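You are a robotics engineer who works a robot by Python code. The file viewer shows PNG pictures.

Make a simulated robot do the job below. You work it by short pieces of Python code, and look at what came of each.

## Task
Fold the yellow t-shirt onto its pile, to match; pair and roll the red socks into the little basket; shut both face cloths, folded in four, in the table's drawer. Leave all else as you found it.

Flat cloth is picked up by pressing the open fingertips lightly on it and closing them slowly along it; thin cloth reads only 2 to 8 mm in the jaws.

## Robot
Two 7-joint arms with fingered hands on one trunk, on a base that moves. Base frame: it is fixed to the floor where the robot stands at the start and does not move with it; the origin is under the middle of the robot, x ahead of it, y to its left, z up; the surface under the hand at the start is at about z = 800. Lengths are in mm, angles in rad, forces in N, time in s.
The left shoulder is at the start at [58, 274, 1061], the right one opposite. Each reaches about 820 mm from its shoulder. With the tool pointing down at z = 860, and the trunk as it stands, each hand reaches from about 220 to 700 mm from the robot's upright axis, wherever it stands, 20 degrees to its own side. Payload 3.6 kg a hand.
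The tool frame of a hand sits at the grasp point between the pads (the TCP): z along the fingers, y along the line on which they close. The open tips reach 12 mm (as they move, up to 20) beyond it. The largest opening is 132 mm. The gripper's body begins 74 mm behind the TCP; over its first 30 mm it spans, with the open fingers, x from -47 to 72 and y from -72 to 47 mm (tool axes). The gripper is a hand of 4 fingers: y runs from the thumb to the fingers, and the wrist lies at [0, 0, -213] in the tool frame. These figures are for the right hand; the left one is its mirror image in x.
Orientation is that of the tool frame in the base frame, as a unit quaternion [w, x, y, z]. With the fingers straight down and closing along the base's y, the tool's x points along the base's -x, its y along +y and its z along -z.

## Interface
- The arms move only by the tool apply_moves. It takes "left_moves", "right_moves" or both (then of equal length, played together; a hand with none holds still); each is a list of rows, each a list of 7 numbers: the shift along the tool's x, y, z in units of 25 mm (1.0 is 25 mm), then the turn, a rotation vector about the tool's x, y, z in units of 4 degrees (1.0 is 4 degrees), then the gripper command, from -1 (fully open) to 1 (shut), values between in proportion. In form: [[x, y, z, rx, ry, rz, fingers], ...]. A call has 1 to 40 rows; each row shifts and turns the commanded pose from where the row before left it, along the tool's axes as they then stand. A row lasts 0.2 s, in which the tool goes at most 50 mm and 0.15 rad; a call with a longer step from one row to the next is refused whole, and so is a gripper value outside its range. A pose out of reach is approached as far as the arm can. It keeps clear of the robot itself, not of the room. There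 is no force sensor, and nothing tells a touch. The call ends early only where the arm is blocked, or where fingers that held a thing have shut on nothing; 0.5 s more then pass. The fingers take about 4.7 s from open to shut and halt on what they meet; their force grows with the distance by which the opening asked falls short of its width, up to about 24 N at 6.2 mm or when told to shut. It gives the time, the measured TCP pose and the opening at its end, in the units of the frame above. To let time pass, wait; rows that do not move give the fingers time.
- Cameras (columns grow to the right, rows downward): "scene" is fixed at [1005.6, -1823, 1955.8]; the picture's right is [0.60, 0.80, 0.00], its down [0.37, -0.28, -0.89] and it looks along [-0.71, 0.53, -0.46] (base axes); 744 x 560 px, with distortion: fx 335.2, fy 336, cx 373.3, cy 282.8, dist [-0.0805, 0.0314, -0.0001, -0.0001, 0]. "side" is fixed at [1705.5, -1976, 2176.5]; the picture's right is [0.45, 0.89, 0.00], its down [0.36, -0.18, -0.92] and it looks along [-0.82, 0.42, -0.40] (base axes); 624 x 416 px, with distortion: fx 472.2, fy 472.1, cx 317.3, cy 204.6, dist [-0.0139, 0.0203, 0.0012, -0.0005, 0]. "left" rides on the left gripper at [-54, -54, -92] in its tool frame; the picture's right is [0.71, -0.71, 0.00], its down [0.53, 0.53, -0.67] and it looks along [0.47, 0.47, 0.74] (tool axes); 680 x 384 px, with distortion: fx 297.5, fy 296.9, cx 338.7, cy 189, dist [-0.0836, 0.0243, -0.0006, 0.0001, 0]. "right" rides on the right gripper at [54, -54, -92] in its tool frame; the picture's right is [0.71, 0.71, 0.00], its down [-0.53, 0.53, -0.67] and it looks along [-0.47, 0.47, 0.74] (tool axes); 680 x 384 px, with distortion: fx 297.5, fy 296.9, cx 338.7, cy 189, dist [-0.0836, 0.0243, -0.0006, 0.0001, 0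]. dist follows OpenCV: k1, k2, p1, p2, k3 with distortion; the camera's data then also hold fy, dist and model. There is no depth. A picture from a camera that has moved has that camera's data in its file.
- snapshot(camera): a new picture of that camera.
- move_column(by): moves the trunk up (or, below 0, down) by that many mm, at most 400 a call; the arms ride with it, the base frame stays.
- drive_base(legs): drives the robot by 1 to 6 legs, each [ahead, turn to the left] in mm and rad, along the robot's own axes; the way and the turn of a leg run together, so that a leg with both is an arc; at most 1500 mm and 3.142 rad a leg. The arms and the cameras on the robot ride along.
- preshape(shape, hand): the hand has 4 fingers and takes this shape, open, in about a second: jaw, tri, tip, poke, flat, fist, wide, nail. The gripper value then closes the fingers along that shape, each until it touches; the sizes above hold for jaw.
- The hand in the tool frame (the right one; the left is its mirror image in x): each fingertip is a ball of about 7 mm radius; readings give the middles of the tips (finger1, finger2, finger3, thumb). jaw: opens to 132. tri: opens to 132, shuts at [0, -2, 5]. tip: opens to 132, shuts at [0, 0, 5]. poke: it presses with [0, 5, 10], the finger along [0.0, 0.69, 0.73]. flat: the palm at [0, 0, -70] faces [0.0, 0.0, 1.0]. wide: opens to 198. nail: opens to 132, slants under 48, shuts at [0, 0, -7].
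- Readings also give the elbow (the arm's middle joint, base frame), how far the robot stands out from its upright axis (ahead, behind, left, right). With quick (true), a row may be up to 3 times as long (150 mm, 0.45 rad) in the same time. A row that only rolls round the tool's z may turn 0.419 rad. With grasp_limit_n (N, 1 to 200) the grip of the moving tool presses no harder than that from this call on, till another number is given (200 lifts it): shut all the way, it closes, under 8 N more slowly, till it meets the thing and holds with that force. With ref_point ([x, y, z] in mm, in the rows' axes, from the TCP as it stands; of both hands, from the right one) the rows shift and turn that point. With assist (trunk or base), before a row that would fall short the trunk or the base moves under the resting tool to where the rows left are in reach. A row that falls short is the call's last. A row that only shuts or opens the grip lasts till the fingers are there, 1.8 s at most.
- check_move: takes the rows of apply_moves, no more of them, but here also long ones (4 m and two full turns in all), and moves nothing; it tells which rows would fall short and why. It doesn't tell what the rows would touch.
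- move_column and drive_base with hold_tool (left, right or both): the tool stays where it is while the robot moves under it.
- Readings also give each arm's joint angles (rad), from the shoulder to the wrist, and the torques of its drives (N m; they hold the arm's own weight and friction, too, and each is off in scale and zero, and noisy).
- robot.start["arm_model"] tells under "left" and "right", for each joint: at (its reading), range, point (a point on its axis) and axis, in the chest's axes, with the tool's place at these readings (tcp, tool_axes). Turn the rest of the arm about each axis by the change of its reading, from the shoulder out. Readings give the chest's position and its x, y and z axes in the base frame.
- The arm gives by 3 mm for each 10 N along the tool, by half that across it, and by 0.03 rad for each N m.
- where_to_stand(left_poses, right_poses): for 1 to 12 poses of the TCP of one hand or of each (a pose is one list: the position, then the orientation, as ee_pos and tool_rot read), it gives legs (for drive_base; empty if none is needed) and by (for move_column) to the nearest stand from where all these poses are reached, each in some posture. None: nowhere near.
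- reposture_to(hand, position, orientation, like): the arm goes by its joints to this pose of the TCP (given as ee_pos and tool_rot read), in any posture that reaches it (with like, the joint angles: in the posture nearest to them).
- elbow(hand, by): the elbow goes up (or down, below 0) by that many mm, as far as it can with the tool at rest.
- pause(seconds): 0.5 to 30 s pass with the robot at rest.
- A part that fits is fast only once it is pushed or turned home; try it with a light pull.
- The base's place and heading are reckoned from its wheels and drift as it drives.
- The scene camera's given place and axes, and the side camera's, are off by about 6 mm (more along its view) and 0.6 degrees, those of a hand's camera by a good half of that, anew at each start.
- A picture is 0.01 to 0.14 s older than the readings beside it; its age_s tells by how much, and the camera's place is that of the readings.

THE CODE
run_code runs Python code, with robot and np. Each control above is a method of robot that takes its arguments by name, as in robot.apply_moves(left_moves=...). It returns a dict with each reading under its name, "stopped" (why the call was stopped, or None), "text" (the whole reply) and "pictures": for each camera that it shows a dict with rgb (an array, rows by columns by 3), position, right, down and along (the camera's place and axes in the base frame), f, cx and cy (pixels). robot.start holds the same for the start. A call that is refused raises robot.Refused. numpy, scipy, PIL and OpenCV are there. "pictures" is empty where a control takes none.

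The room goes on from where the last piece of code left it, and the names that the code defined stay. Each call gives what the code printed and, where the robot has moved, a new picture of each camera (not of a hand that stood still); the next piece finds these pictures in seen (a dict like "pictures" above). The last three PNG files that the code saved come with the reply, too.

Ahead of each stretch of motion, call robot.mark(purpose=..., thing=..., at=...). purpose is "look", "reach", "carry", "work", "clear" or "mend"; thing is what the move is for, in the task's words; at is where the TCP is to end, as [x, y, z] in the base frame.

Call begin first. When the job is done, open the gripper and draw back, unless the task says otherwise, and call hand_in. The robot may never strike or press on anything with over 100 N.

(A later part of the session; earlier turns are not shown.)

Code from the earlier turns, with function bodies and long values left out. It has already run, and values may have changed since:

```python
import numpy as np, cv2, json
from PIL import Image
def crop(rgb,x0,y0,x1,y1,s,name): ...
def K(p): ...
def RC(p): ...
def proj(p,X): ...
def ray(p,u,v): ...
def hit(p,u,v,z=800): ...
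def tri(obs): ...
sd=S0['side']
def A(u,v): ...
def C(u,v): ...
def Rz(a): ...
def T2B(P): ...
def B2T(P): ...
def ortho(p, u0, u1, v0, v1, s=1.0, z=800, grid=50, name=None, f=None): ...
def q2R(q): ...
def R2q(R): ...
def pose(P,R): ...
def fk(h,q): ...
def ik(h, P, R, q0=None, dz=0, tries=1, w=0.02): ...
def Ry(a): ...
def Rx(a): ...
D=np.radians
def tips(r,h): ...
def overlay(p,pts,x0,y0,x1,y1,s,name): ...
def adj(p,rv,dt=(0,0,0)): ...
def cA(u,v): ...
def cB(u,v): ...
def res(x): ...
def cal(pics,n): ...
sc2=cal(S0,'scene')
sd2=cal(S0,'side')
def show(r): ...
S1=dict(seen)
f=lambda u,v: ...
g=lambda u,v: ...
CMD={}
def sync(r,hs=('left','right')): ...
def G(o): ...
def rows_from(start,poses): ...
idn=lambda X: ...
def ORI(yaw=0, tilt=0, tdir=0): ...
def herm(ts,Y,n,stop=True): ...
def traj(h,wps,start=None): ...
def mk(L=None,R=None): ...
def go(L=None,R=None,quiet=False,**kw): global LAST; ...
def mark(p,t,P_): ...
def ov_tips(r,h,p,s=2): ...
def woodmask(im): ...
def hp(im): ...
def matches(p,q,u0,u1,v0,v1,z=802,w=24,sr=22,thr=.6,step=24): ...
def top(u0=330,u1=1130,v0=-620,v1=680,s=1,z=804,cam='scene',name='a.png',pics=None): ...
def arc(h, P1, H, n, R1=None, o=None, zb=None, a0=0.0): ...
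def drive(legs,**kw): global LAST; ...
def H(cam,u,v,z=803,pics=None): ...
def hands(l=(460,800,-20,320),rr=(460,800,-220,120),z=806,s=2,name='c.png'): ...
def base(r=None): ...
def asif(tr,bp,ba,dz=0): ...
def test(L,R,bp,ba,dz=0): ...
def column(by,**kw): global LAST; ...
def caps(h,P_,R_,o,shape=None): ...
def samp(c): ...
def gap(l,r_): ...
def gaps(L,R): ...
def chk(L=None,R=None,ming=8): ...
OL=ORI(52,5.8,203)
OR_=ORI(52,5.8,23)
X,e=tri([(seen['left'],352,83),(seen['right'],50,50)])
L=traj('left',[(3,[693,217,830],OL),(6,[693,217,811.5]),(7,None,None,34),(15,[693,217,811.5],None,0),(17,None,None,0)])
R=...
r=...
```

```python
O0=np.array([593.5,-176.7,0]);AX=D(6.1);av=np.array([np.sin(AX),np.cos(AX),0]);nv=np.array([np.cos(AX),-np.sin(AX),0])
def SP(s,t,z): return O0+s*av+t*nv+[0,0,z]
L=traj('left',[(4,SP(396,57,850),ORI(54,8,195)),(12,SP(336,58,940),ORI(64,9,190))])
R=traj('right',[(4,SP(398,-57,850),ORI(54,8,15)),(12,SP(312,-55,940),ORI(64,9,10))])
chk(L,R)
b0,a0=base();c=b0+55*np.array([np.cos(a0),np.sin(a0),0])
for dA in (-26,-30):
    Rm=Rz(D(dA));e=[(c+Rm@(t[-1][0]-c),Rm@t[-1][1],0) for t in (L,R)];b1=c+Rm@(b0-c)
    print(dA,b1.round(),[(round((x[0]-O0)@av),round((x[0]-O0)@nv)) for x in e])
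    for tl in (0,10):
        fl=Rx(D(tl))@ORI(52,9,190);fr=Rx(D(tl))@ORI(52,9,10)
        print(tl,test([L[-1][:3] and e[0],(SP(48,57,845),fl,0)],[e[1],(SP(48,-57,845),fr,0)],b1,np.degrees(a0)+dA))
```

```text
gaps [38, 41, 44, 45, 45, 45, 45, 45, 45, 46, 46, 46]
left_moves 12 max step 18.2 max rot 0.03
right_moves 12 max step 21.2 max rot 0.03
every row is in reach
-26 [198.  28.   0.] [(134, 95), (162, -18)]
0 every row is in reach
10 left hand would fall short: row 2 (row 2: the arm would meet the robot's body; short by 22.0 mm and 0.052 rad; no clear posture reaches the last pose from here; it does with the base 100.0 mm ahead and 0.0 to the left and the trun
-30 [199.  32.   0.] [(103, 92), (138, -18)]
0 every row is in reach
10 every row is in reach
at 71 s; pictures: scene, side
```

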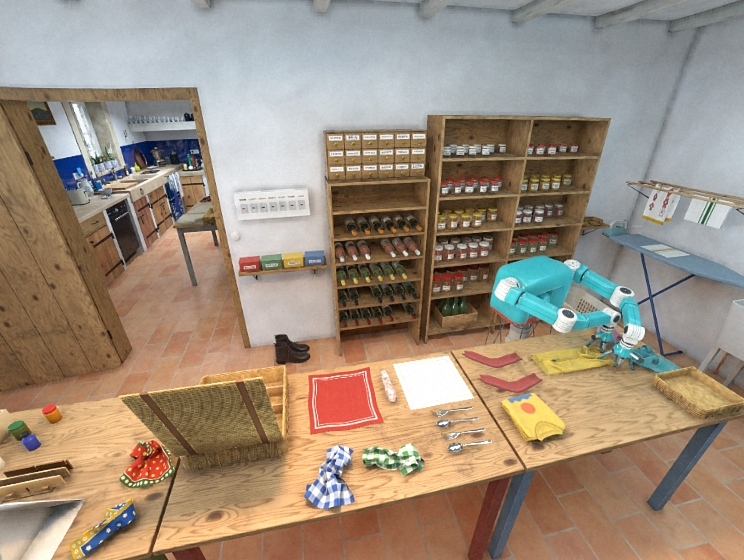

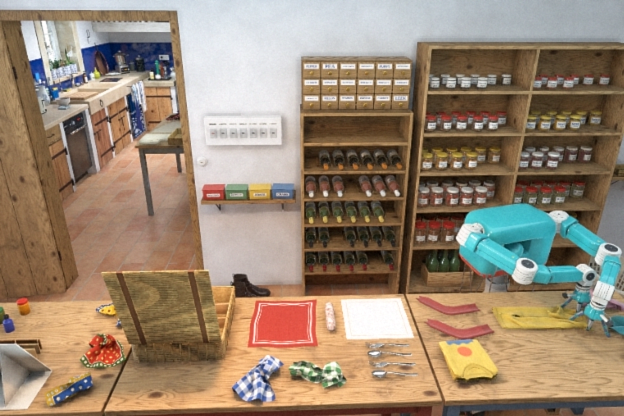

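```python
mark('work','yellow t-shirt',SP(48,57,845))
L=traj('left',[(4,SP(397,55,850),ORI(54,8,195)),(11,SP(350,38,925),ORI(64,9,190))])
R=traj('right',[(4,SP(398,-59,850),ORI(54,8,15)),(11,SP(326,-75,925),ORI(64,9,10))])
if chk(L,R): r=go(L,R)
def zoom(name='a.png',box=(510,310,680,410),s=8):
    crop(robot.snapshot(camera='scene')['pictures']['scene']['rgb'],*box,s,name)
zoom()
```

```text
gaps [38, 41, 43, 44, 44, 45, 45, 45, 45, 46, 46]
left_moves 11 max step 17.2 max rot 0.034
right_moves 11 max step 20.2 max rot 0.034
every row is in reach
left at [668.9 167.8 925.2] err [0.4 0.5 0.2] [-0.002 -0.003  0.001] open 11.2 tips [[-82.4, 0.1, 0.4], [-0.2, 5.4, 1.8], [76.3, 0.3, 4.1], [-0.1, -7.9, 3.2]] q [ 1.64  0.42 -1.23  1.16 -1.42  1.71  0.38]
right at [553.6 155.8 924.6] err [ 0.1  0.3 -0.4] [-0.003 -0.003 -0.004] open 12.0 tips [[80.7, 0.7, 1.9], [-0.4, 5.7, 1.7], [-75.1, -0.5, 3.8], [0.2, -10.0, 2.5]] q [ 1.63  0.25 -1.16  1.66 -1.74  1.72  2.4 ]
at 73 s; pictures: scene, right, left, side, a.png
```

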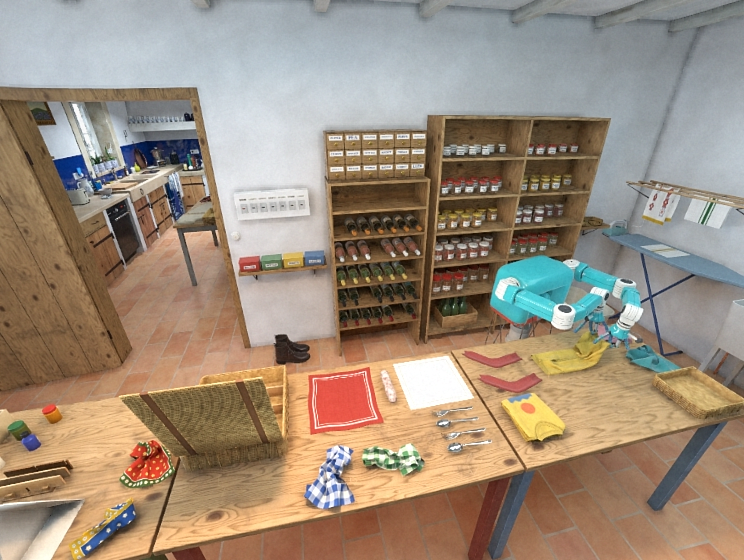

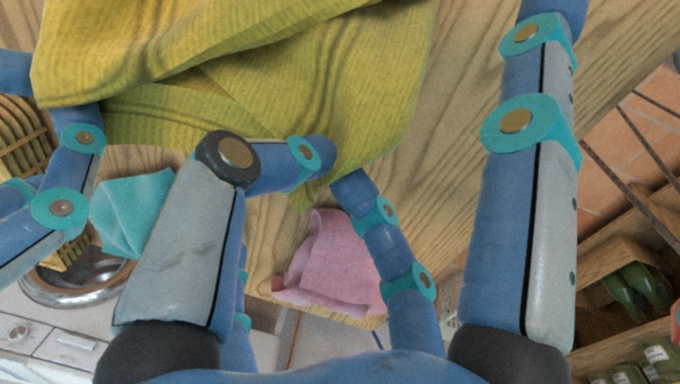

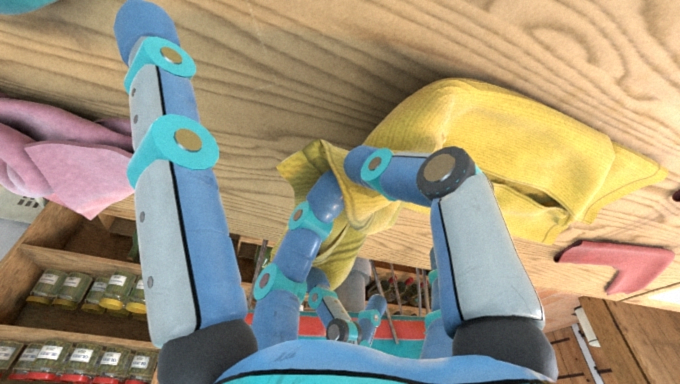

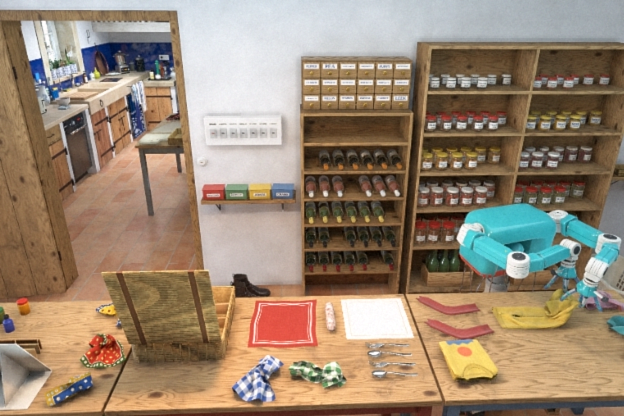

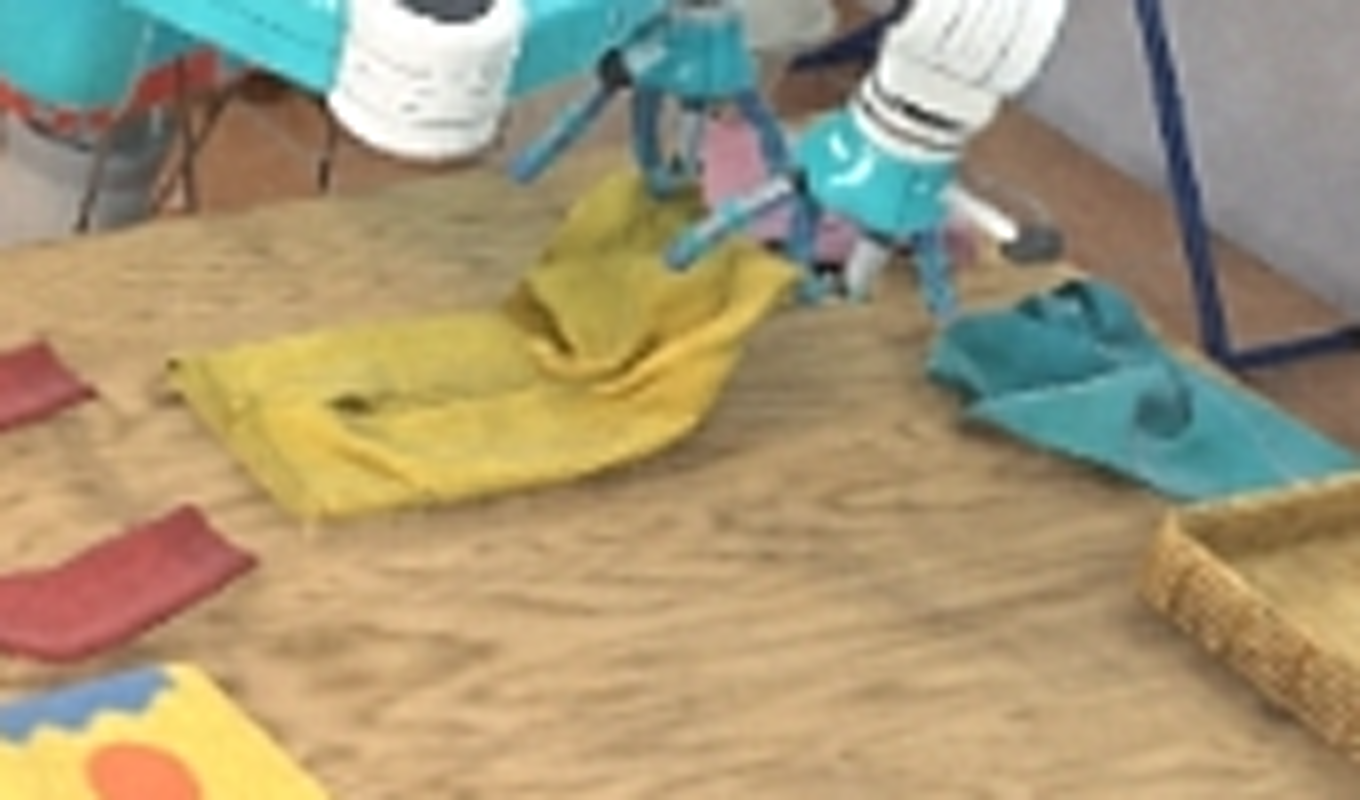

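```python
r=drive([[0,D(-30)]])
print([(round((CMD[h][0]-O0)@av),round((CMD[h][0]-O0)@nv)) for h in ('left','right')])
zoom()
```

```text
t 76.2 stopped None base [194.5, -49.7, -0.699] T [198.  33.]
left [688.1 -71.2 924.6] z [-0.14  0.05 -0.99] y [-0.54  0.83  0.12] open 11.2 tip q [1.637, 0.415, -1.227, 1.159, -1.419, 1.71, 0.38] elb [ 629.  193. 1120.]
right [582.3 -22.1 924.2] z [ 0.15 -0.06 -0.99] y [-0.54  0.83 -0.13] open 11.8 tip q [1.627, 0.25, -1.155, 1.662, -1.735, 1.724, 2.407] elb [ 481. -288. 1103.]
[(115, 83), (153, -28)]
at 76 s; pictures: scene, right, left, side, a.png
```

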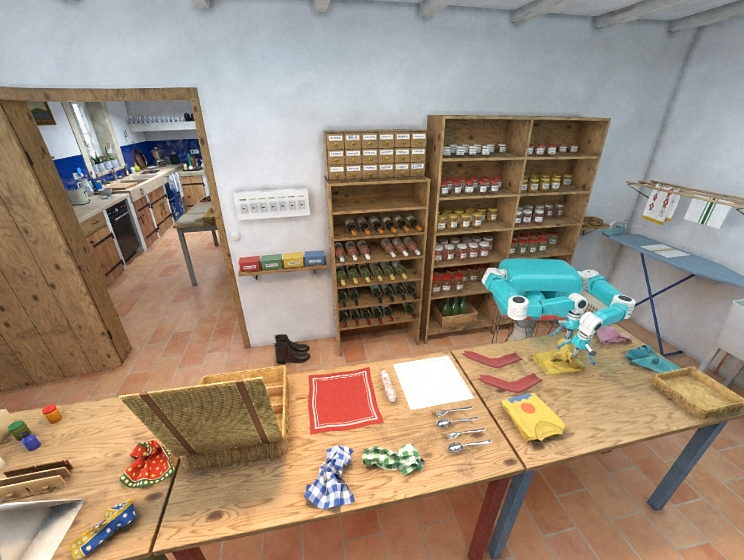

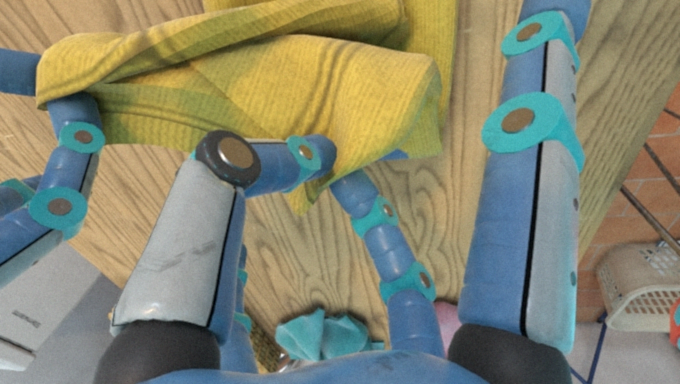

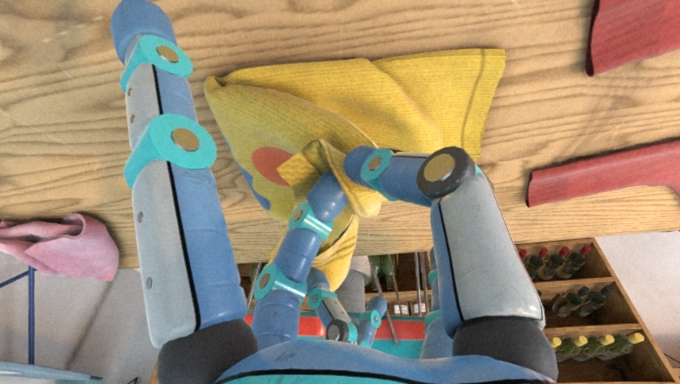

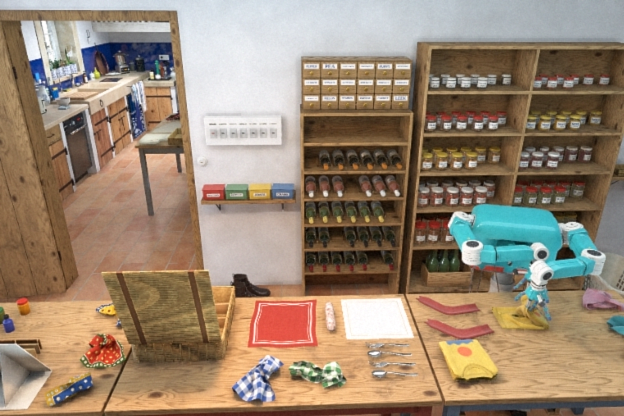

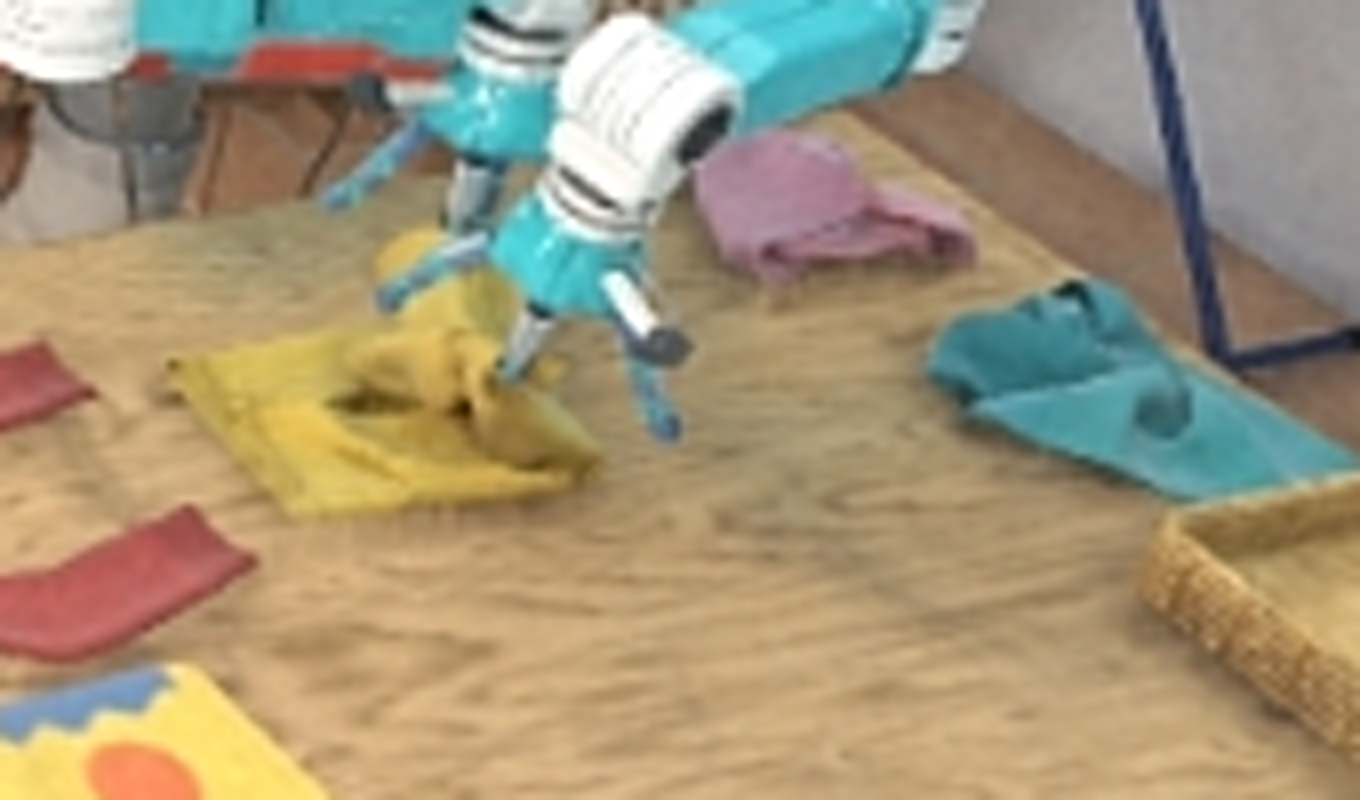

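```python
def ST(P_): return (round(float((P_-O0)@av)),round(float((P_-O0)@nv)))
a=H('left',505,50,806);b=H('left',207,80,812);print(a,ST(a),b,ST(b))
fl=Rx(D(8))@ORI(52,9,190);fr=Rx(D(8))@ORI(52,9,10)
L=traj('left',[(5,SP(76,64,895)),(10,SP(56,58,856),fl)])
R=traj('right',[(5,SP(88,-50,900)),(10,SP(54,-58,856),fr)])
if chk(L,R): r=go(L,R)
zoom();P_=hands((480,760,-220,100),(480,760,-220,100),z=812,s=2)
```

```text
[ 665.  -178.4  806. ] (6, 71) [685.8  30.2 812. ] (216, 70)
gaps [45, 42, 37, 32, 28, 28, 32, 38, 42, 43]
left_moves 10 max step 13.7 max rot 0.103
right_moves 10 max step 18.9 max rot 0.112
every row is in reach
left at [ 656.7 -127.5  855.8] err [-0.4 -0.4 -0.2] [0.005 0.002 0.002] open 11.2 tips [[-83.0, -0.1, 1.6], [-0.2, 5.4, 1.8], [76.3, 0.3, 4.1], [-0.1, -7.9, 3.2]] q [ 1.62  0.15 -1.32  0.9  -1.46  1.65  0.7 ]
right at [ 541.6 -116.6  856.3] err [0.1 0.2 0.3] [-0.    -0.003 -0.006] open 11.8 tips [[82.1, 0.0, 0.9], [-0.4, 5.7, 1.7], [-75.1, -0.5, 3.8], [0.6, -7.8, 2.8]] q [ 1.31  0.65 -1.17  2.09 -1.85  1.47  2.05]
at 79 s; pictures: scene, right, left, side, a.png, c.png
```

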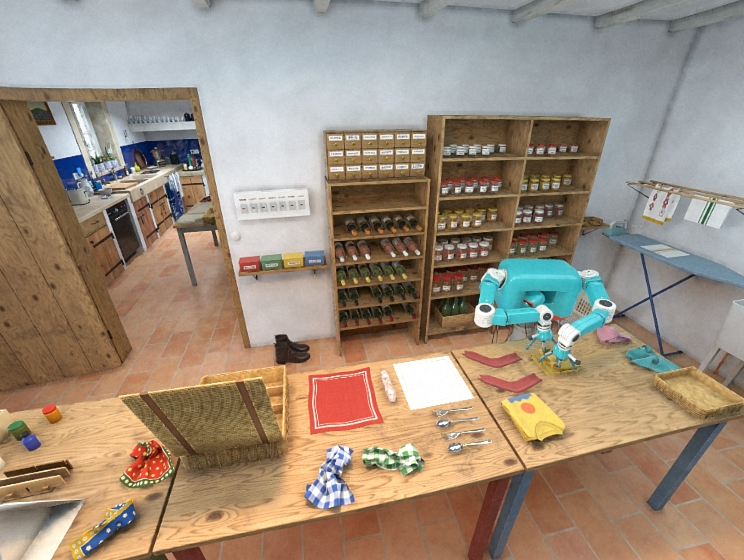

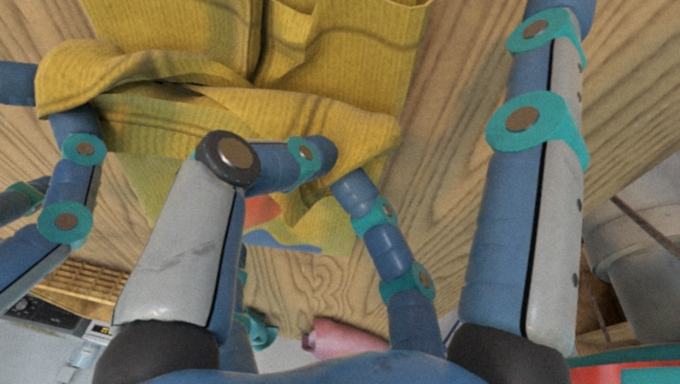

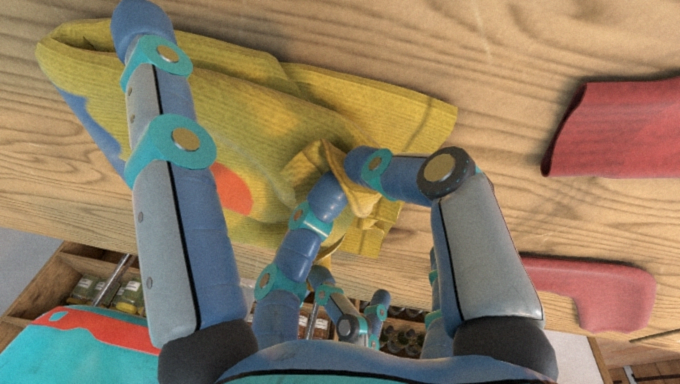

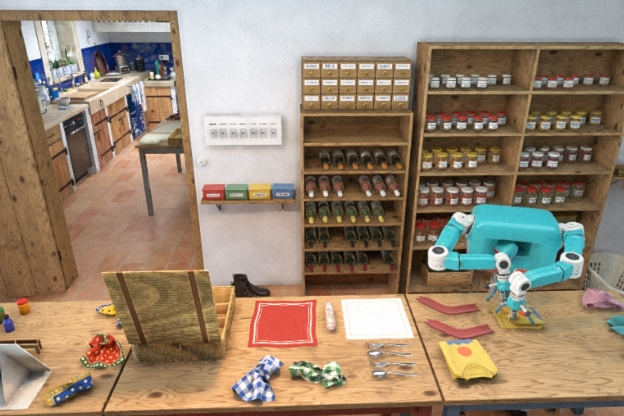

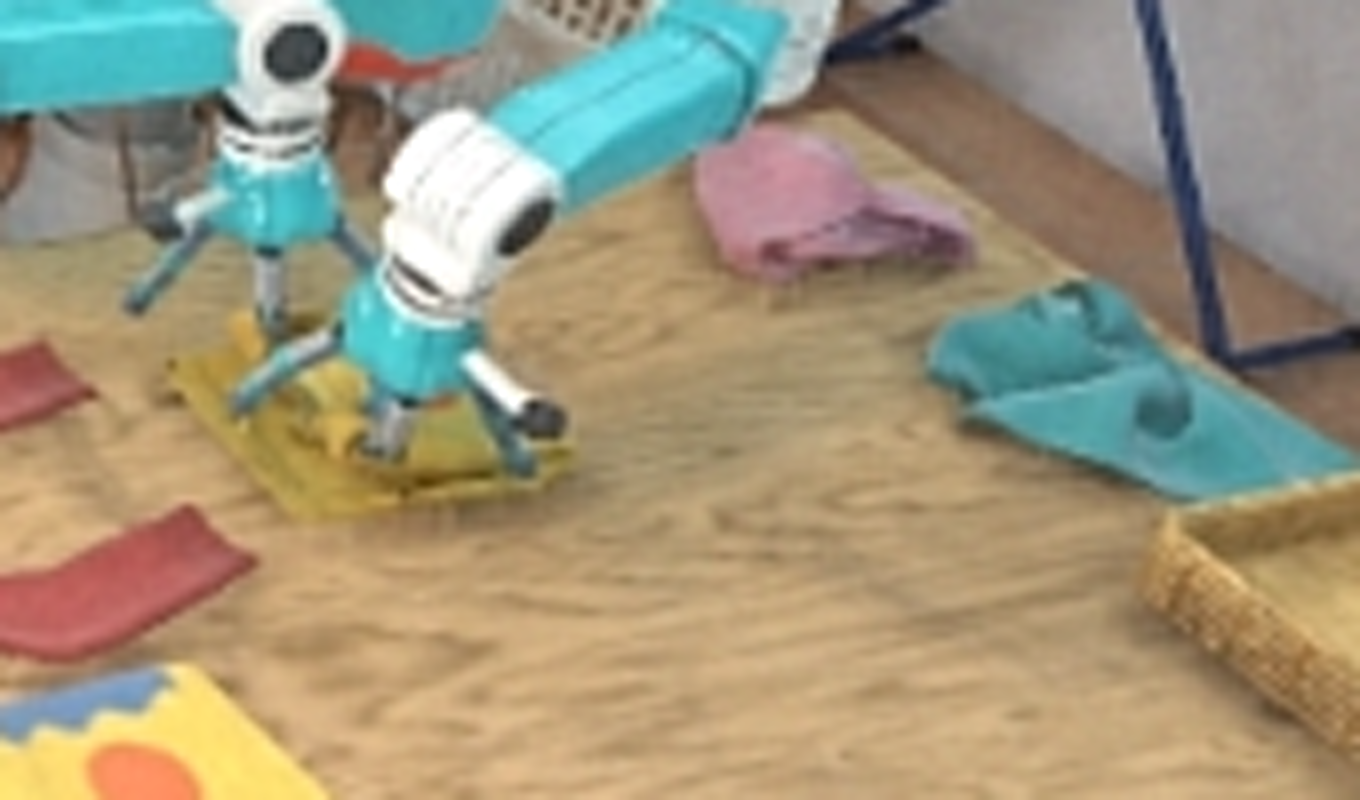

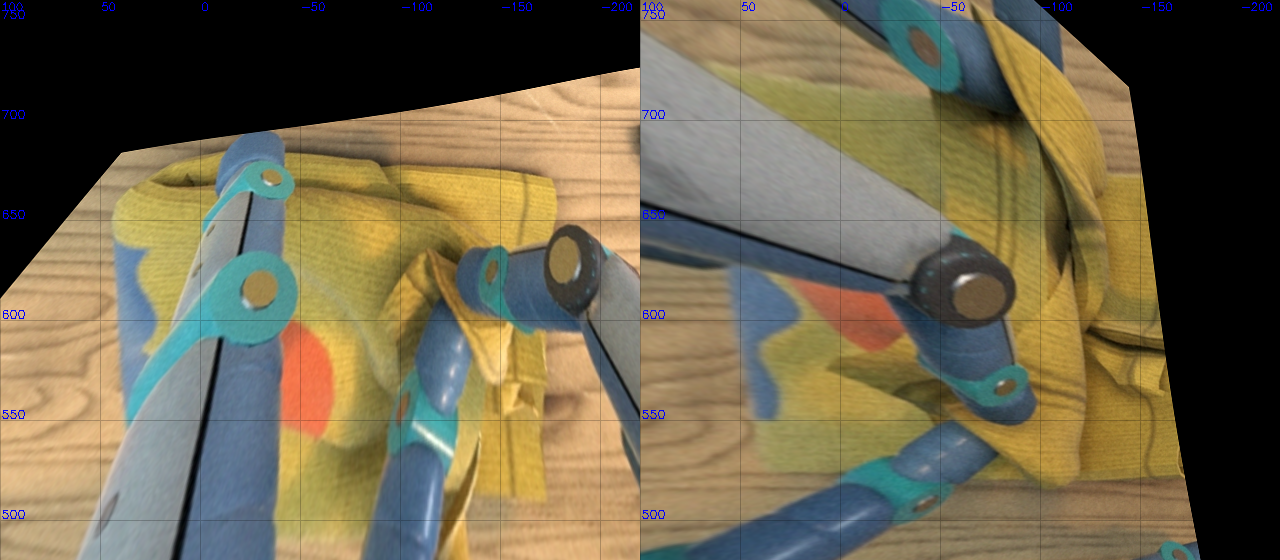

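```python
for tl in (20,16,12):
    fl=Rx(D(tl))@ORI(52,9,190);fr=Rx(D(32))@ORI(48,9,10)
    L=traj('left',[(6,SP(44,60,856),fl),(9,SP(36,62,858),None,16),(12,SP(28,64,872),None,26),(15,SP(40,66,895),Rx(D(6))@ORI(52,9,190),26)])
    R=traj('right',[(6,SP(38,-60,858),fr),(9,SP(30,-62,860),None,16),(12,SP(20,-64,874),None,26),(15,SP(30,-66,895),Rx(D(16))@ORI(48,9,10),26)])
    if chk(L,R): break
else: raise Exception
mark('clear','yellow t-shirt',SP(40,66,895))
r=go(L,R)
zoom();P_=hands((480,760,-220,100),(480,760,-220,100),z=815,s=2)
```

```text
gaps [43, 41, 38, 35, 33, 33, 33, 33, 34, 34, 34, 34, 35, 36, 37]
left_moves 15 max step 11.4 max rot 0.118
right_moves 15 max step 10.1 max rot 0.135
left hand would fall short: row 9, 10, 11, 12 (row 9: the arm would meet the robot's body; short by 3.0 mm and 0.0 rad; another posture of the arm reaches the last pose; with assist the robot looks for a place from which the rows are in reach)
gaps [43, 40, 37, 34, 32, 31, 31, 32, 32, 32, 32, 32, 34, 36, 37]
left_moves 15 max step 11.4 max rot 0.084
right_moves 15 max step 10.1 max rot 0.135
left hand would fall short: row 10, 11, 12 (row 10: the arm would meet the robot's body; short by 4.0 mm and 0.0 rad; another posture of the arm reaches the last pose; with assist the robot looks for a place from which the rows are in reach)
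gaps [43, 40, 36, 32, 30, 30, 30, 30, 30, 30, 30, 30, 32, 35, 37]
left_moves 15 max step 11.4 max rot 0.05
right_moves 15 max step 10.1 max rot 0.135
left hand would fall short: row 10, 11, 12 (row 10: the arm would meet the robot's body; short by 4.0 mm and 0.0 rad; another posture of the arm reaches the last pose; with assist the robot looks for a place from which the rows are in reach)
Traceback (most recent call last):
  File "code51", line 7, in <module>
    else: raise Exception
          ^^^^^^^^^^^^^^^
Exception
at 80 s; pictures: scene, side
```

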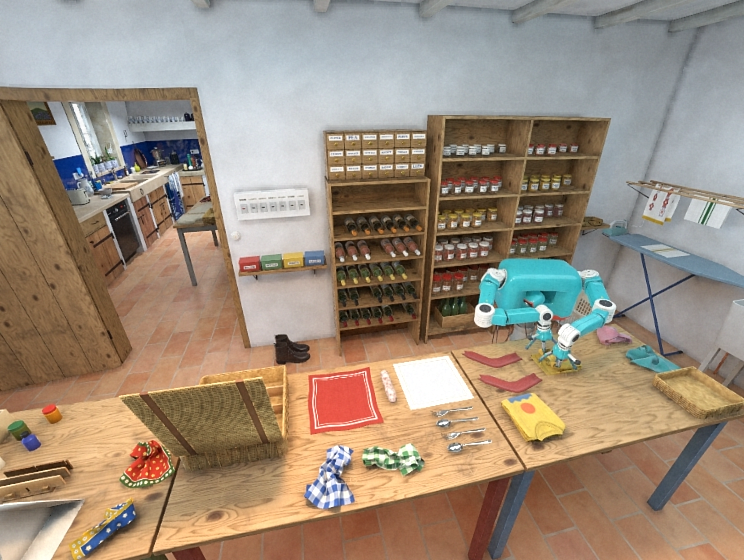

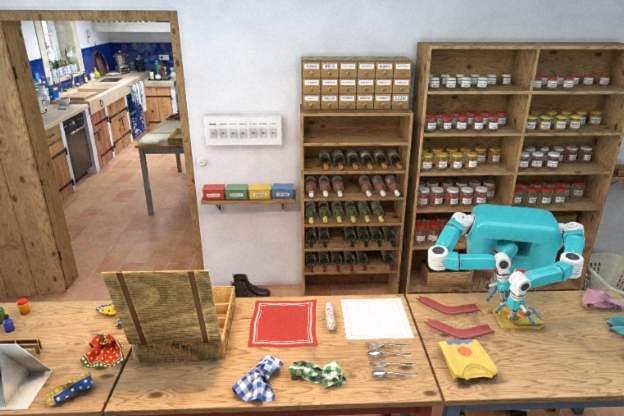

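```python
fl=Rx(D(20))@ORI(52,9,190);fr=Rx(D(32))@ORI(48,9,10)
L=traj('left',[(6,SP(44,60,856),fl),(9,SP(42,62,857),None,16),(12,SP(43,66,872),Rx(D(14))@ORI(52,9,190),26),(15,SP(50,68,895),Rx(D(6))@ORI(52,9,190),26)])
R=traj('right',[(6,SP(38,-60,858),fr),(9,SP(30,-62,860),None,16),(12,SP(20,-64,874),None,26),(15,SP(30,-66,895),Rx(D(16))@ORI(48,9,10),26)])
if chk(L,R):
    mark('clear','yellow t-shirt',SP(50,68,895));r=go(L,R)
zoom();P_=hands((480,760,-220,100),(480,760,-220,100),z=815,s=2)
```

```text
gaps [43, 41, 38, 36, 34, 33, 32, 32, 31, 29, 27, 26, 28, 31, 34]
left_moves 15 max step 10.3 max rot 0.058
right_moves 15 max step 10.1 max rot 0.135
every row is in reach
left at [ 664.3 -123.3  894.1] err [-2.1 10.9 -0.9] [-0.083  0.003  0.001] open 26.9 tips [[-94.1, 0.3, -8.1], [-0.6, 19.9, 4.4], [96.1, -0.3, -9.9], [-0.1, -19.6, 4.1]] q [ 1.62  0.28 -1.25  1.07 -1.43  1.61  0.73]
right at [ 530.  -140.1  894.8] err [-1.  -0.3 -0.2] [-0.001  0.    -0.004] open 25.8 tips [[92.9, -0.4, -5.6], [0.2, 19.2, 5.3], [-95.9, -0.1, -8.6], [0.4, -19.2, 4.8]] q [ 1.25  0.81 -1.03  2.18 -1.72  1.4   2.04]
at 85 s; pictures: scene, right, left, side, a.png, c.png
```

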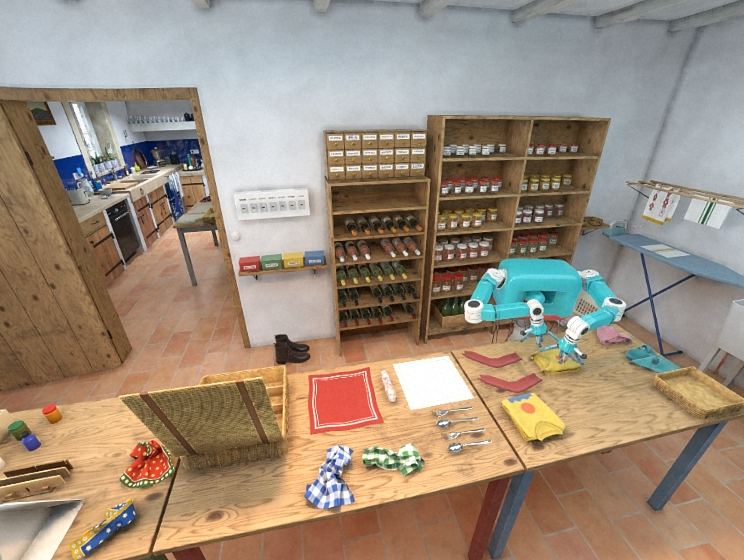

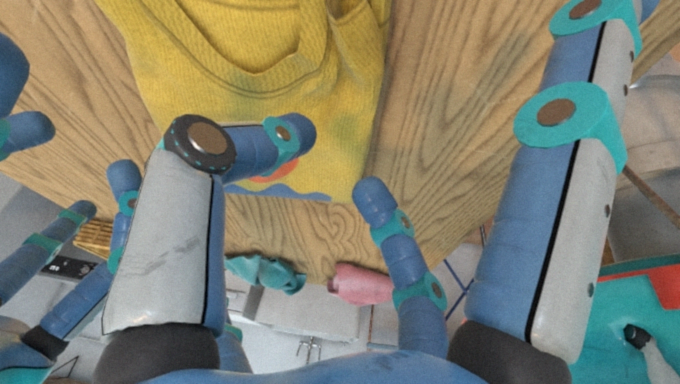

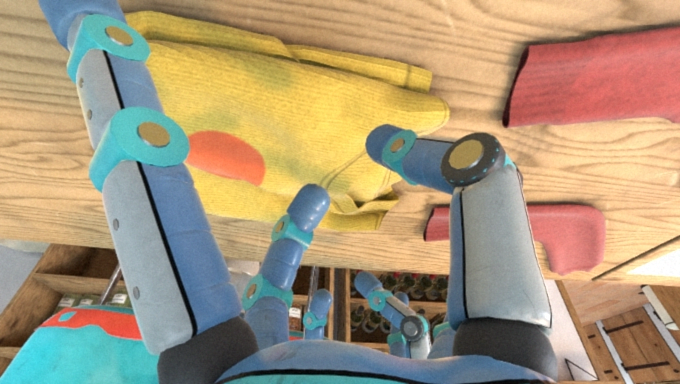

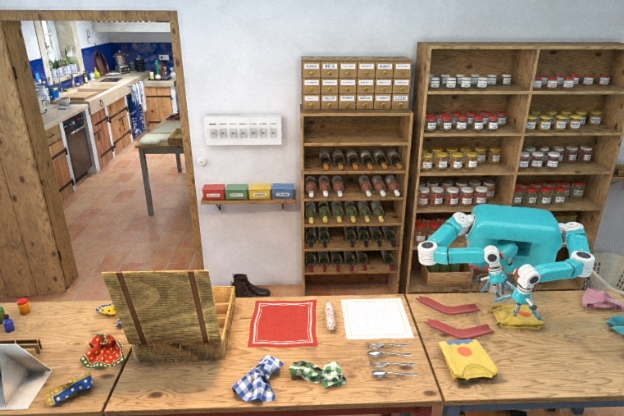

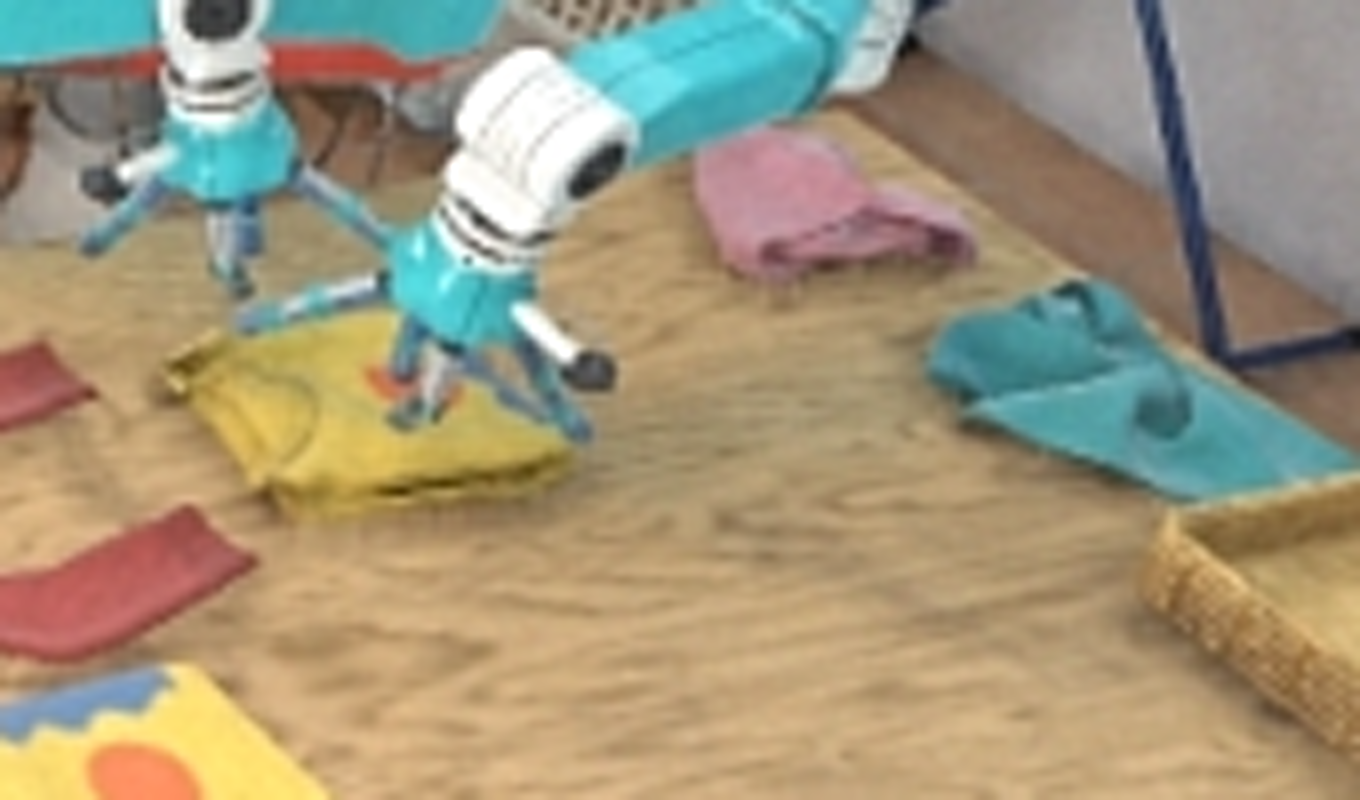

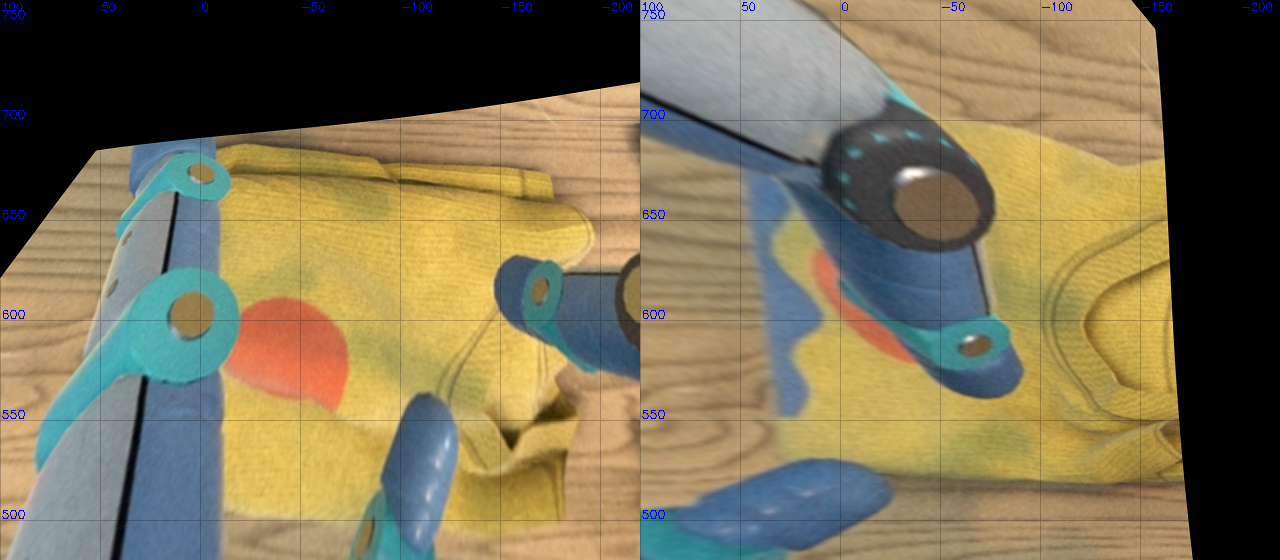

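```python
S10=dict(seen);print(r['text'][-300:]);sync(r)
print('near-left foot',B2T(hit(S1['right'],456,162,0)).round(),'far-left foot',B2T(hit(sc2,656,509,0)).round(),'far-right foot',B2T(hit(sc2,498,558,0)).round())
for z in (700,760): print(z,'far-right leg top',B2T(hit(sc2,*A(330,740),z)).round(),B2T(hit(sd2,*C(535,630),z)).round())
i1=ortho(cal(seen,'scene'),480,1020,-560,80,1.1,z=825);i2=ortho(cal(seen,'side'),480,1020,-560,80,1.1,z=825)
Image.fromarray(np.hstack([i1,i2])).save('a.png')
crop(S1['right']['rgb'],100,0,300,100,5,'b.png')
crop(sd['rgb'],380,380,624,416,5,'c.png')
```

```text
about the tool's z of: [1.047, -5.061]
trunk travel left (down, up): [-363.0, 313.0]
robot x, y, heading: [194.5, -49.7, -0.699]
stands out: [600.0, 260.0, 340.0, 500.0]
chest position: [205.6, -58.4, 1085.4]
chest axes: [[0.7602, -0.6472, -0.0566], [0.6482, 0.7615, 0.0], [0.0431, -0.0367, 0.9984]]
near-left foot [434. 471.   0.] far-left foot [1050.  489.    0.] far-right foot [1046. -497.    0.]
700 far-right leg top [1036. -532.  700.] [1007. -493.  700.]
760 far-right leg top [1066. -567.  760.] [1062. -519.  760.]
at 85 s; pictures: a.png, b.png, c.png
```

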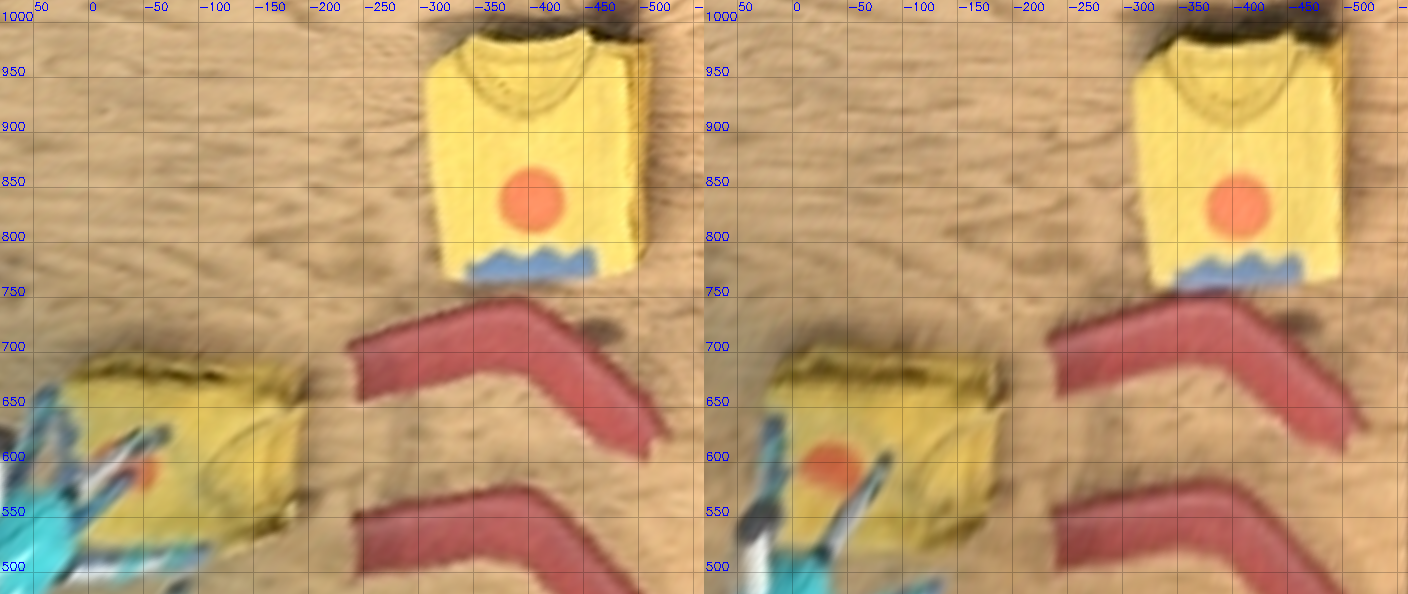

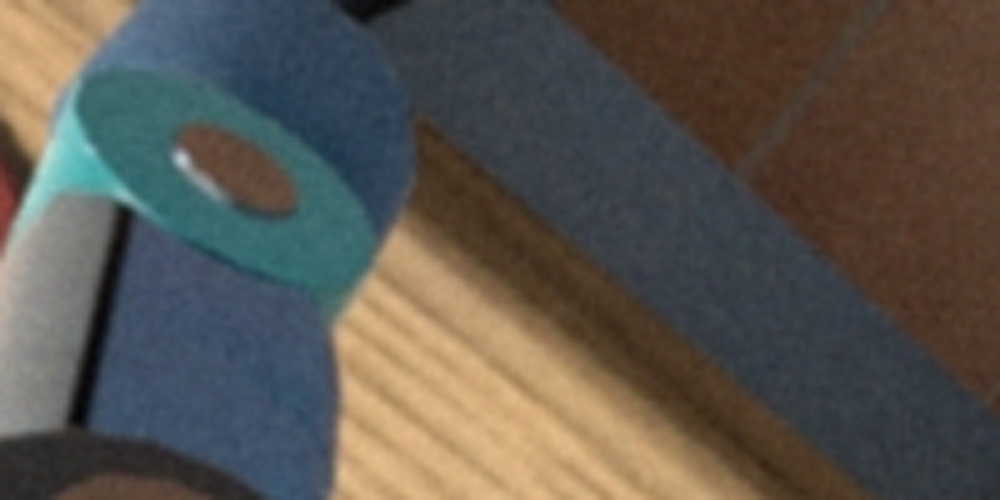

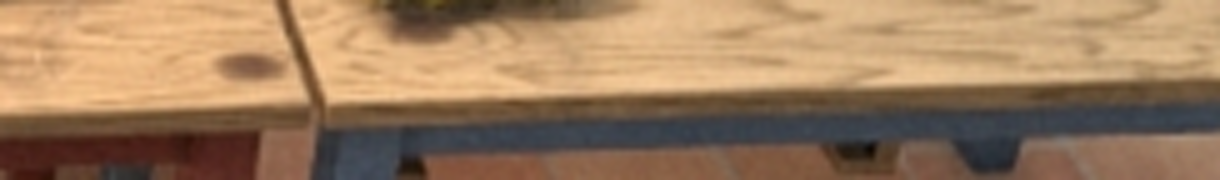

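```python
print('shelf foot',B2T(hit(sc2,428,342,0)).round(),B2T(hit(sc2,341,357,0)).round(),B2T(hit(sc2,556,322,0)).round())
for z in (808,815,822):
    a=H('right',352,200,z);print(z,a,ST(a))
def pair(yaw,t=5.5):
    # each hand leans about its closing axis, wrists apart
    return ORI(yaw,t,yaw+180),ORI(yaw,t,yaw)
for yaw in (12,18,24,30,36):
    OL,OR_=pair(yaw)
    print(yaw,[round(gap((SP(195,t,812),OL,o),(SP(195,-t,812),OR_,o))) for t,o in ((64,34),(68,34),(68,0))])
```

```text
shelf foot [-677. -215.   -0.] [ -652. -1041.     0.] [-668. 1202.    0.]
808 [530.4  35.3 808. ] (204, -85)
815 [529.9  22.5 815. ] (191, -84)
822 [529.5   9.7 822. ] (179, -83)
12 [11, 19, 20]
18 [10, 18, 21]
24 [13, 19, 23]
30 [16, 23, 27]
36 [21, 28, 33]
at 85 s; pictures: none, as the robot has not moved
```

```python
OL,OR_=pair(15)
mark('reach','yellow t-shirt',SP(190,61,812))
L=traj('left',[(12,SP(190,63,868),OL,34)]);R=traj('right',[(12,SP(190,-70,868),OR_,34)])
if chk(L,R): r=go(L,R)
zoom();P_=hands((480,760,-220,100),(480,760,-220,100),z=815,s=2)
```

```text
gaps [24, 23, 20, 18, 16, 15, 15, 15, 15, 15, 15, 15]
left_moves 12 max step 16.3 max rot 0.082
right_moves 12 max step 20.1 max rot 0.076
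every row is in reach
left at [676.5   5.1 867. ] err [ 0.1 -0.4 -1. ] [-0.001 -0.    -0.001] open 33.9 tips [[-94.1, 0.3, -8.1], [0.4, 24.9, 4.6], [96.1, -0.3, -9.9], [-0.8, -24.7, 6.3]] q [ 1.45  0.7  -1.25  1.62 -1.52  1.53  0.18]
right at [543.5  19.9 867.8] err [-0.6  0.3 -0.2] [ 0.003 -0.004 -0.001] open 33.3 tips [[92.5, -0.1, -5.8], [0.1, 23.0, 5.0], [-95.9, -0.1, -8.6], [0.2, -22.7, 5.3]] q [ 1.51  0.16 -1.21  1.7  -1.81  1.64  2.82]
at 88 s; pictures: scene, right, left, side, a.png, c.png
```

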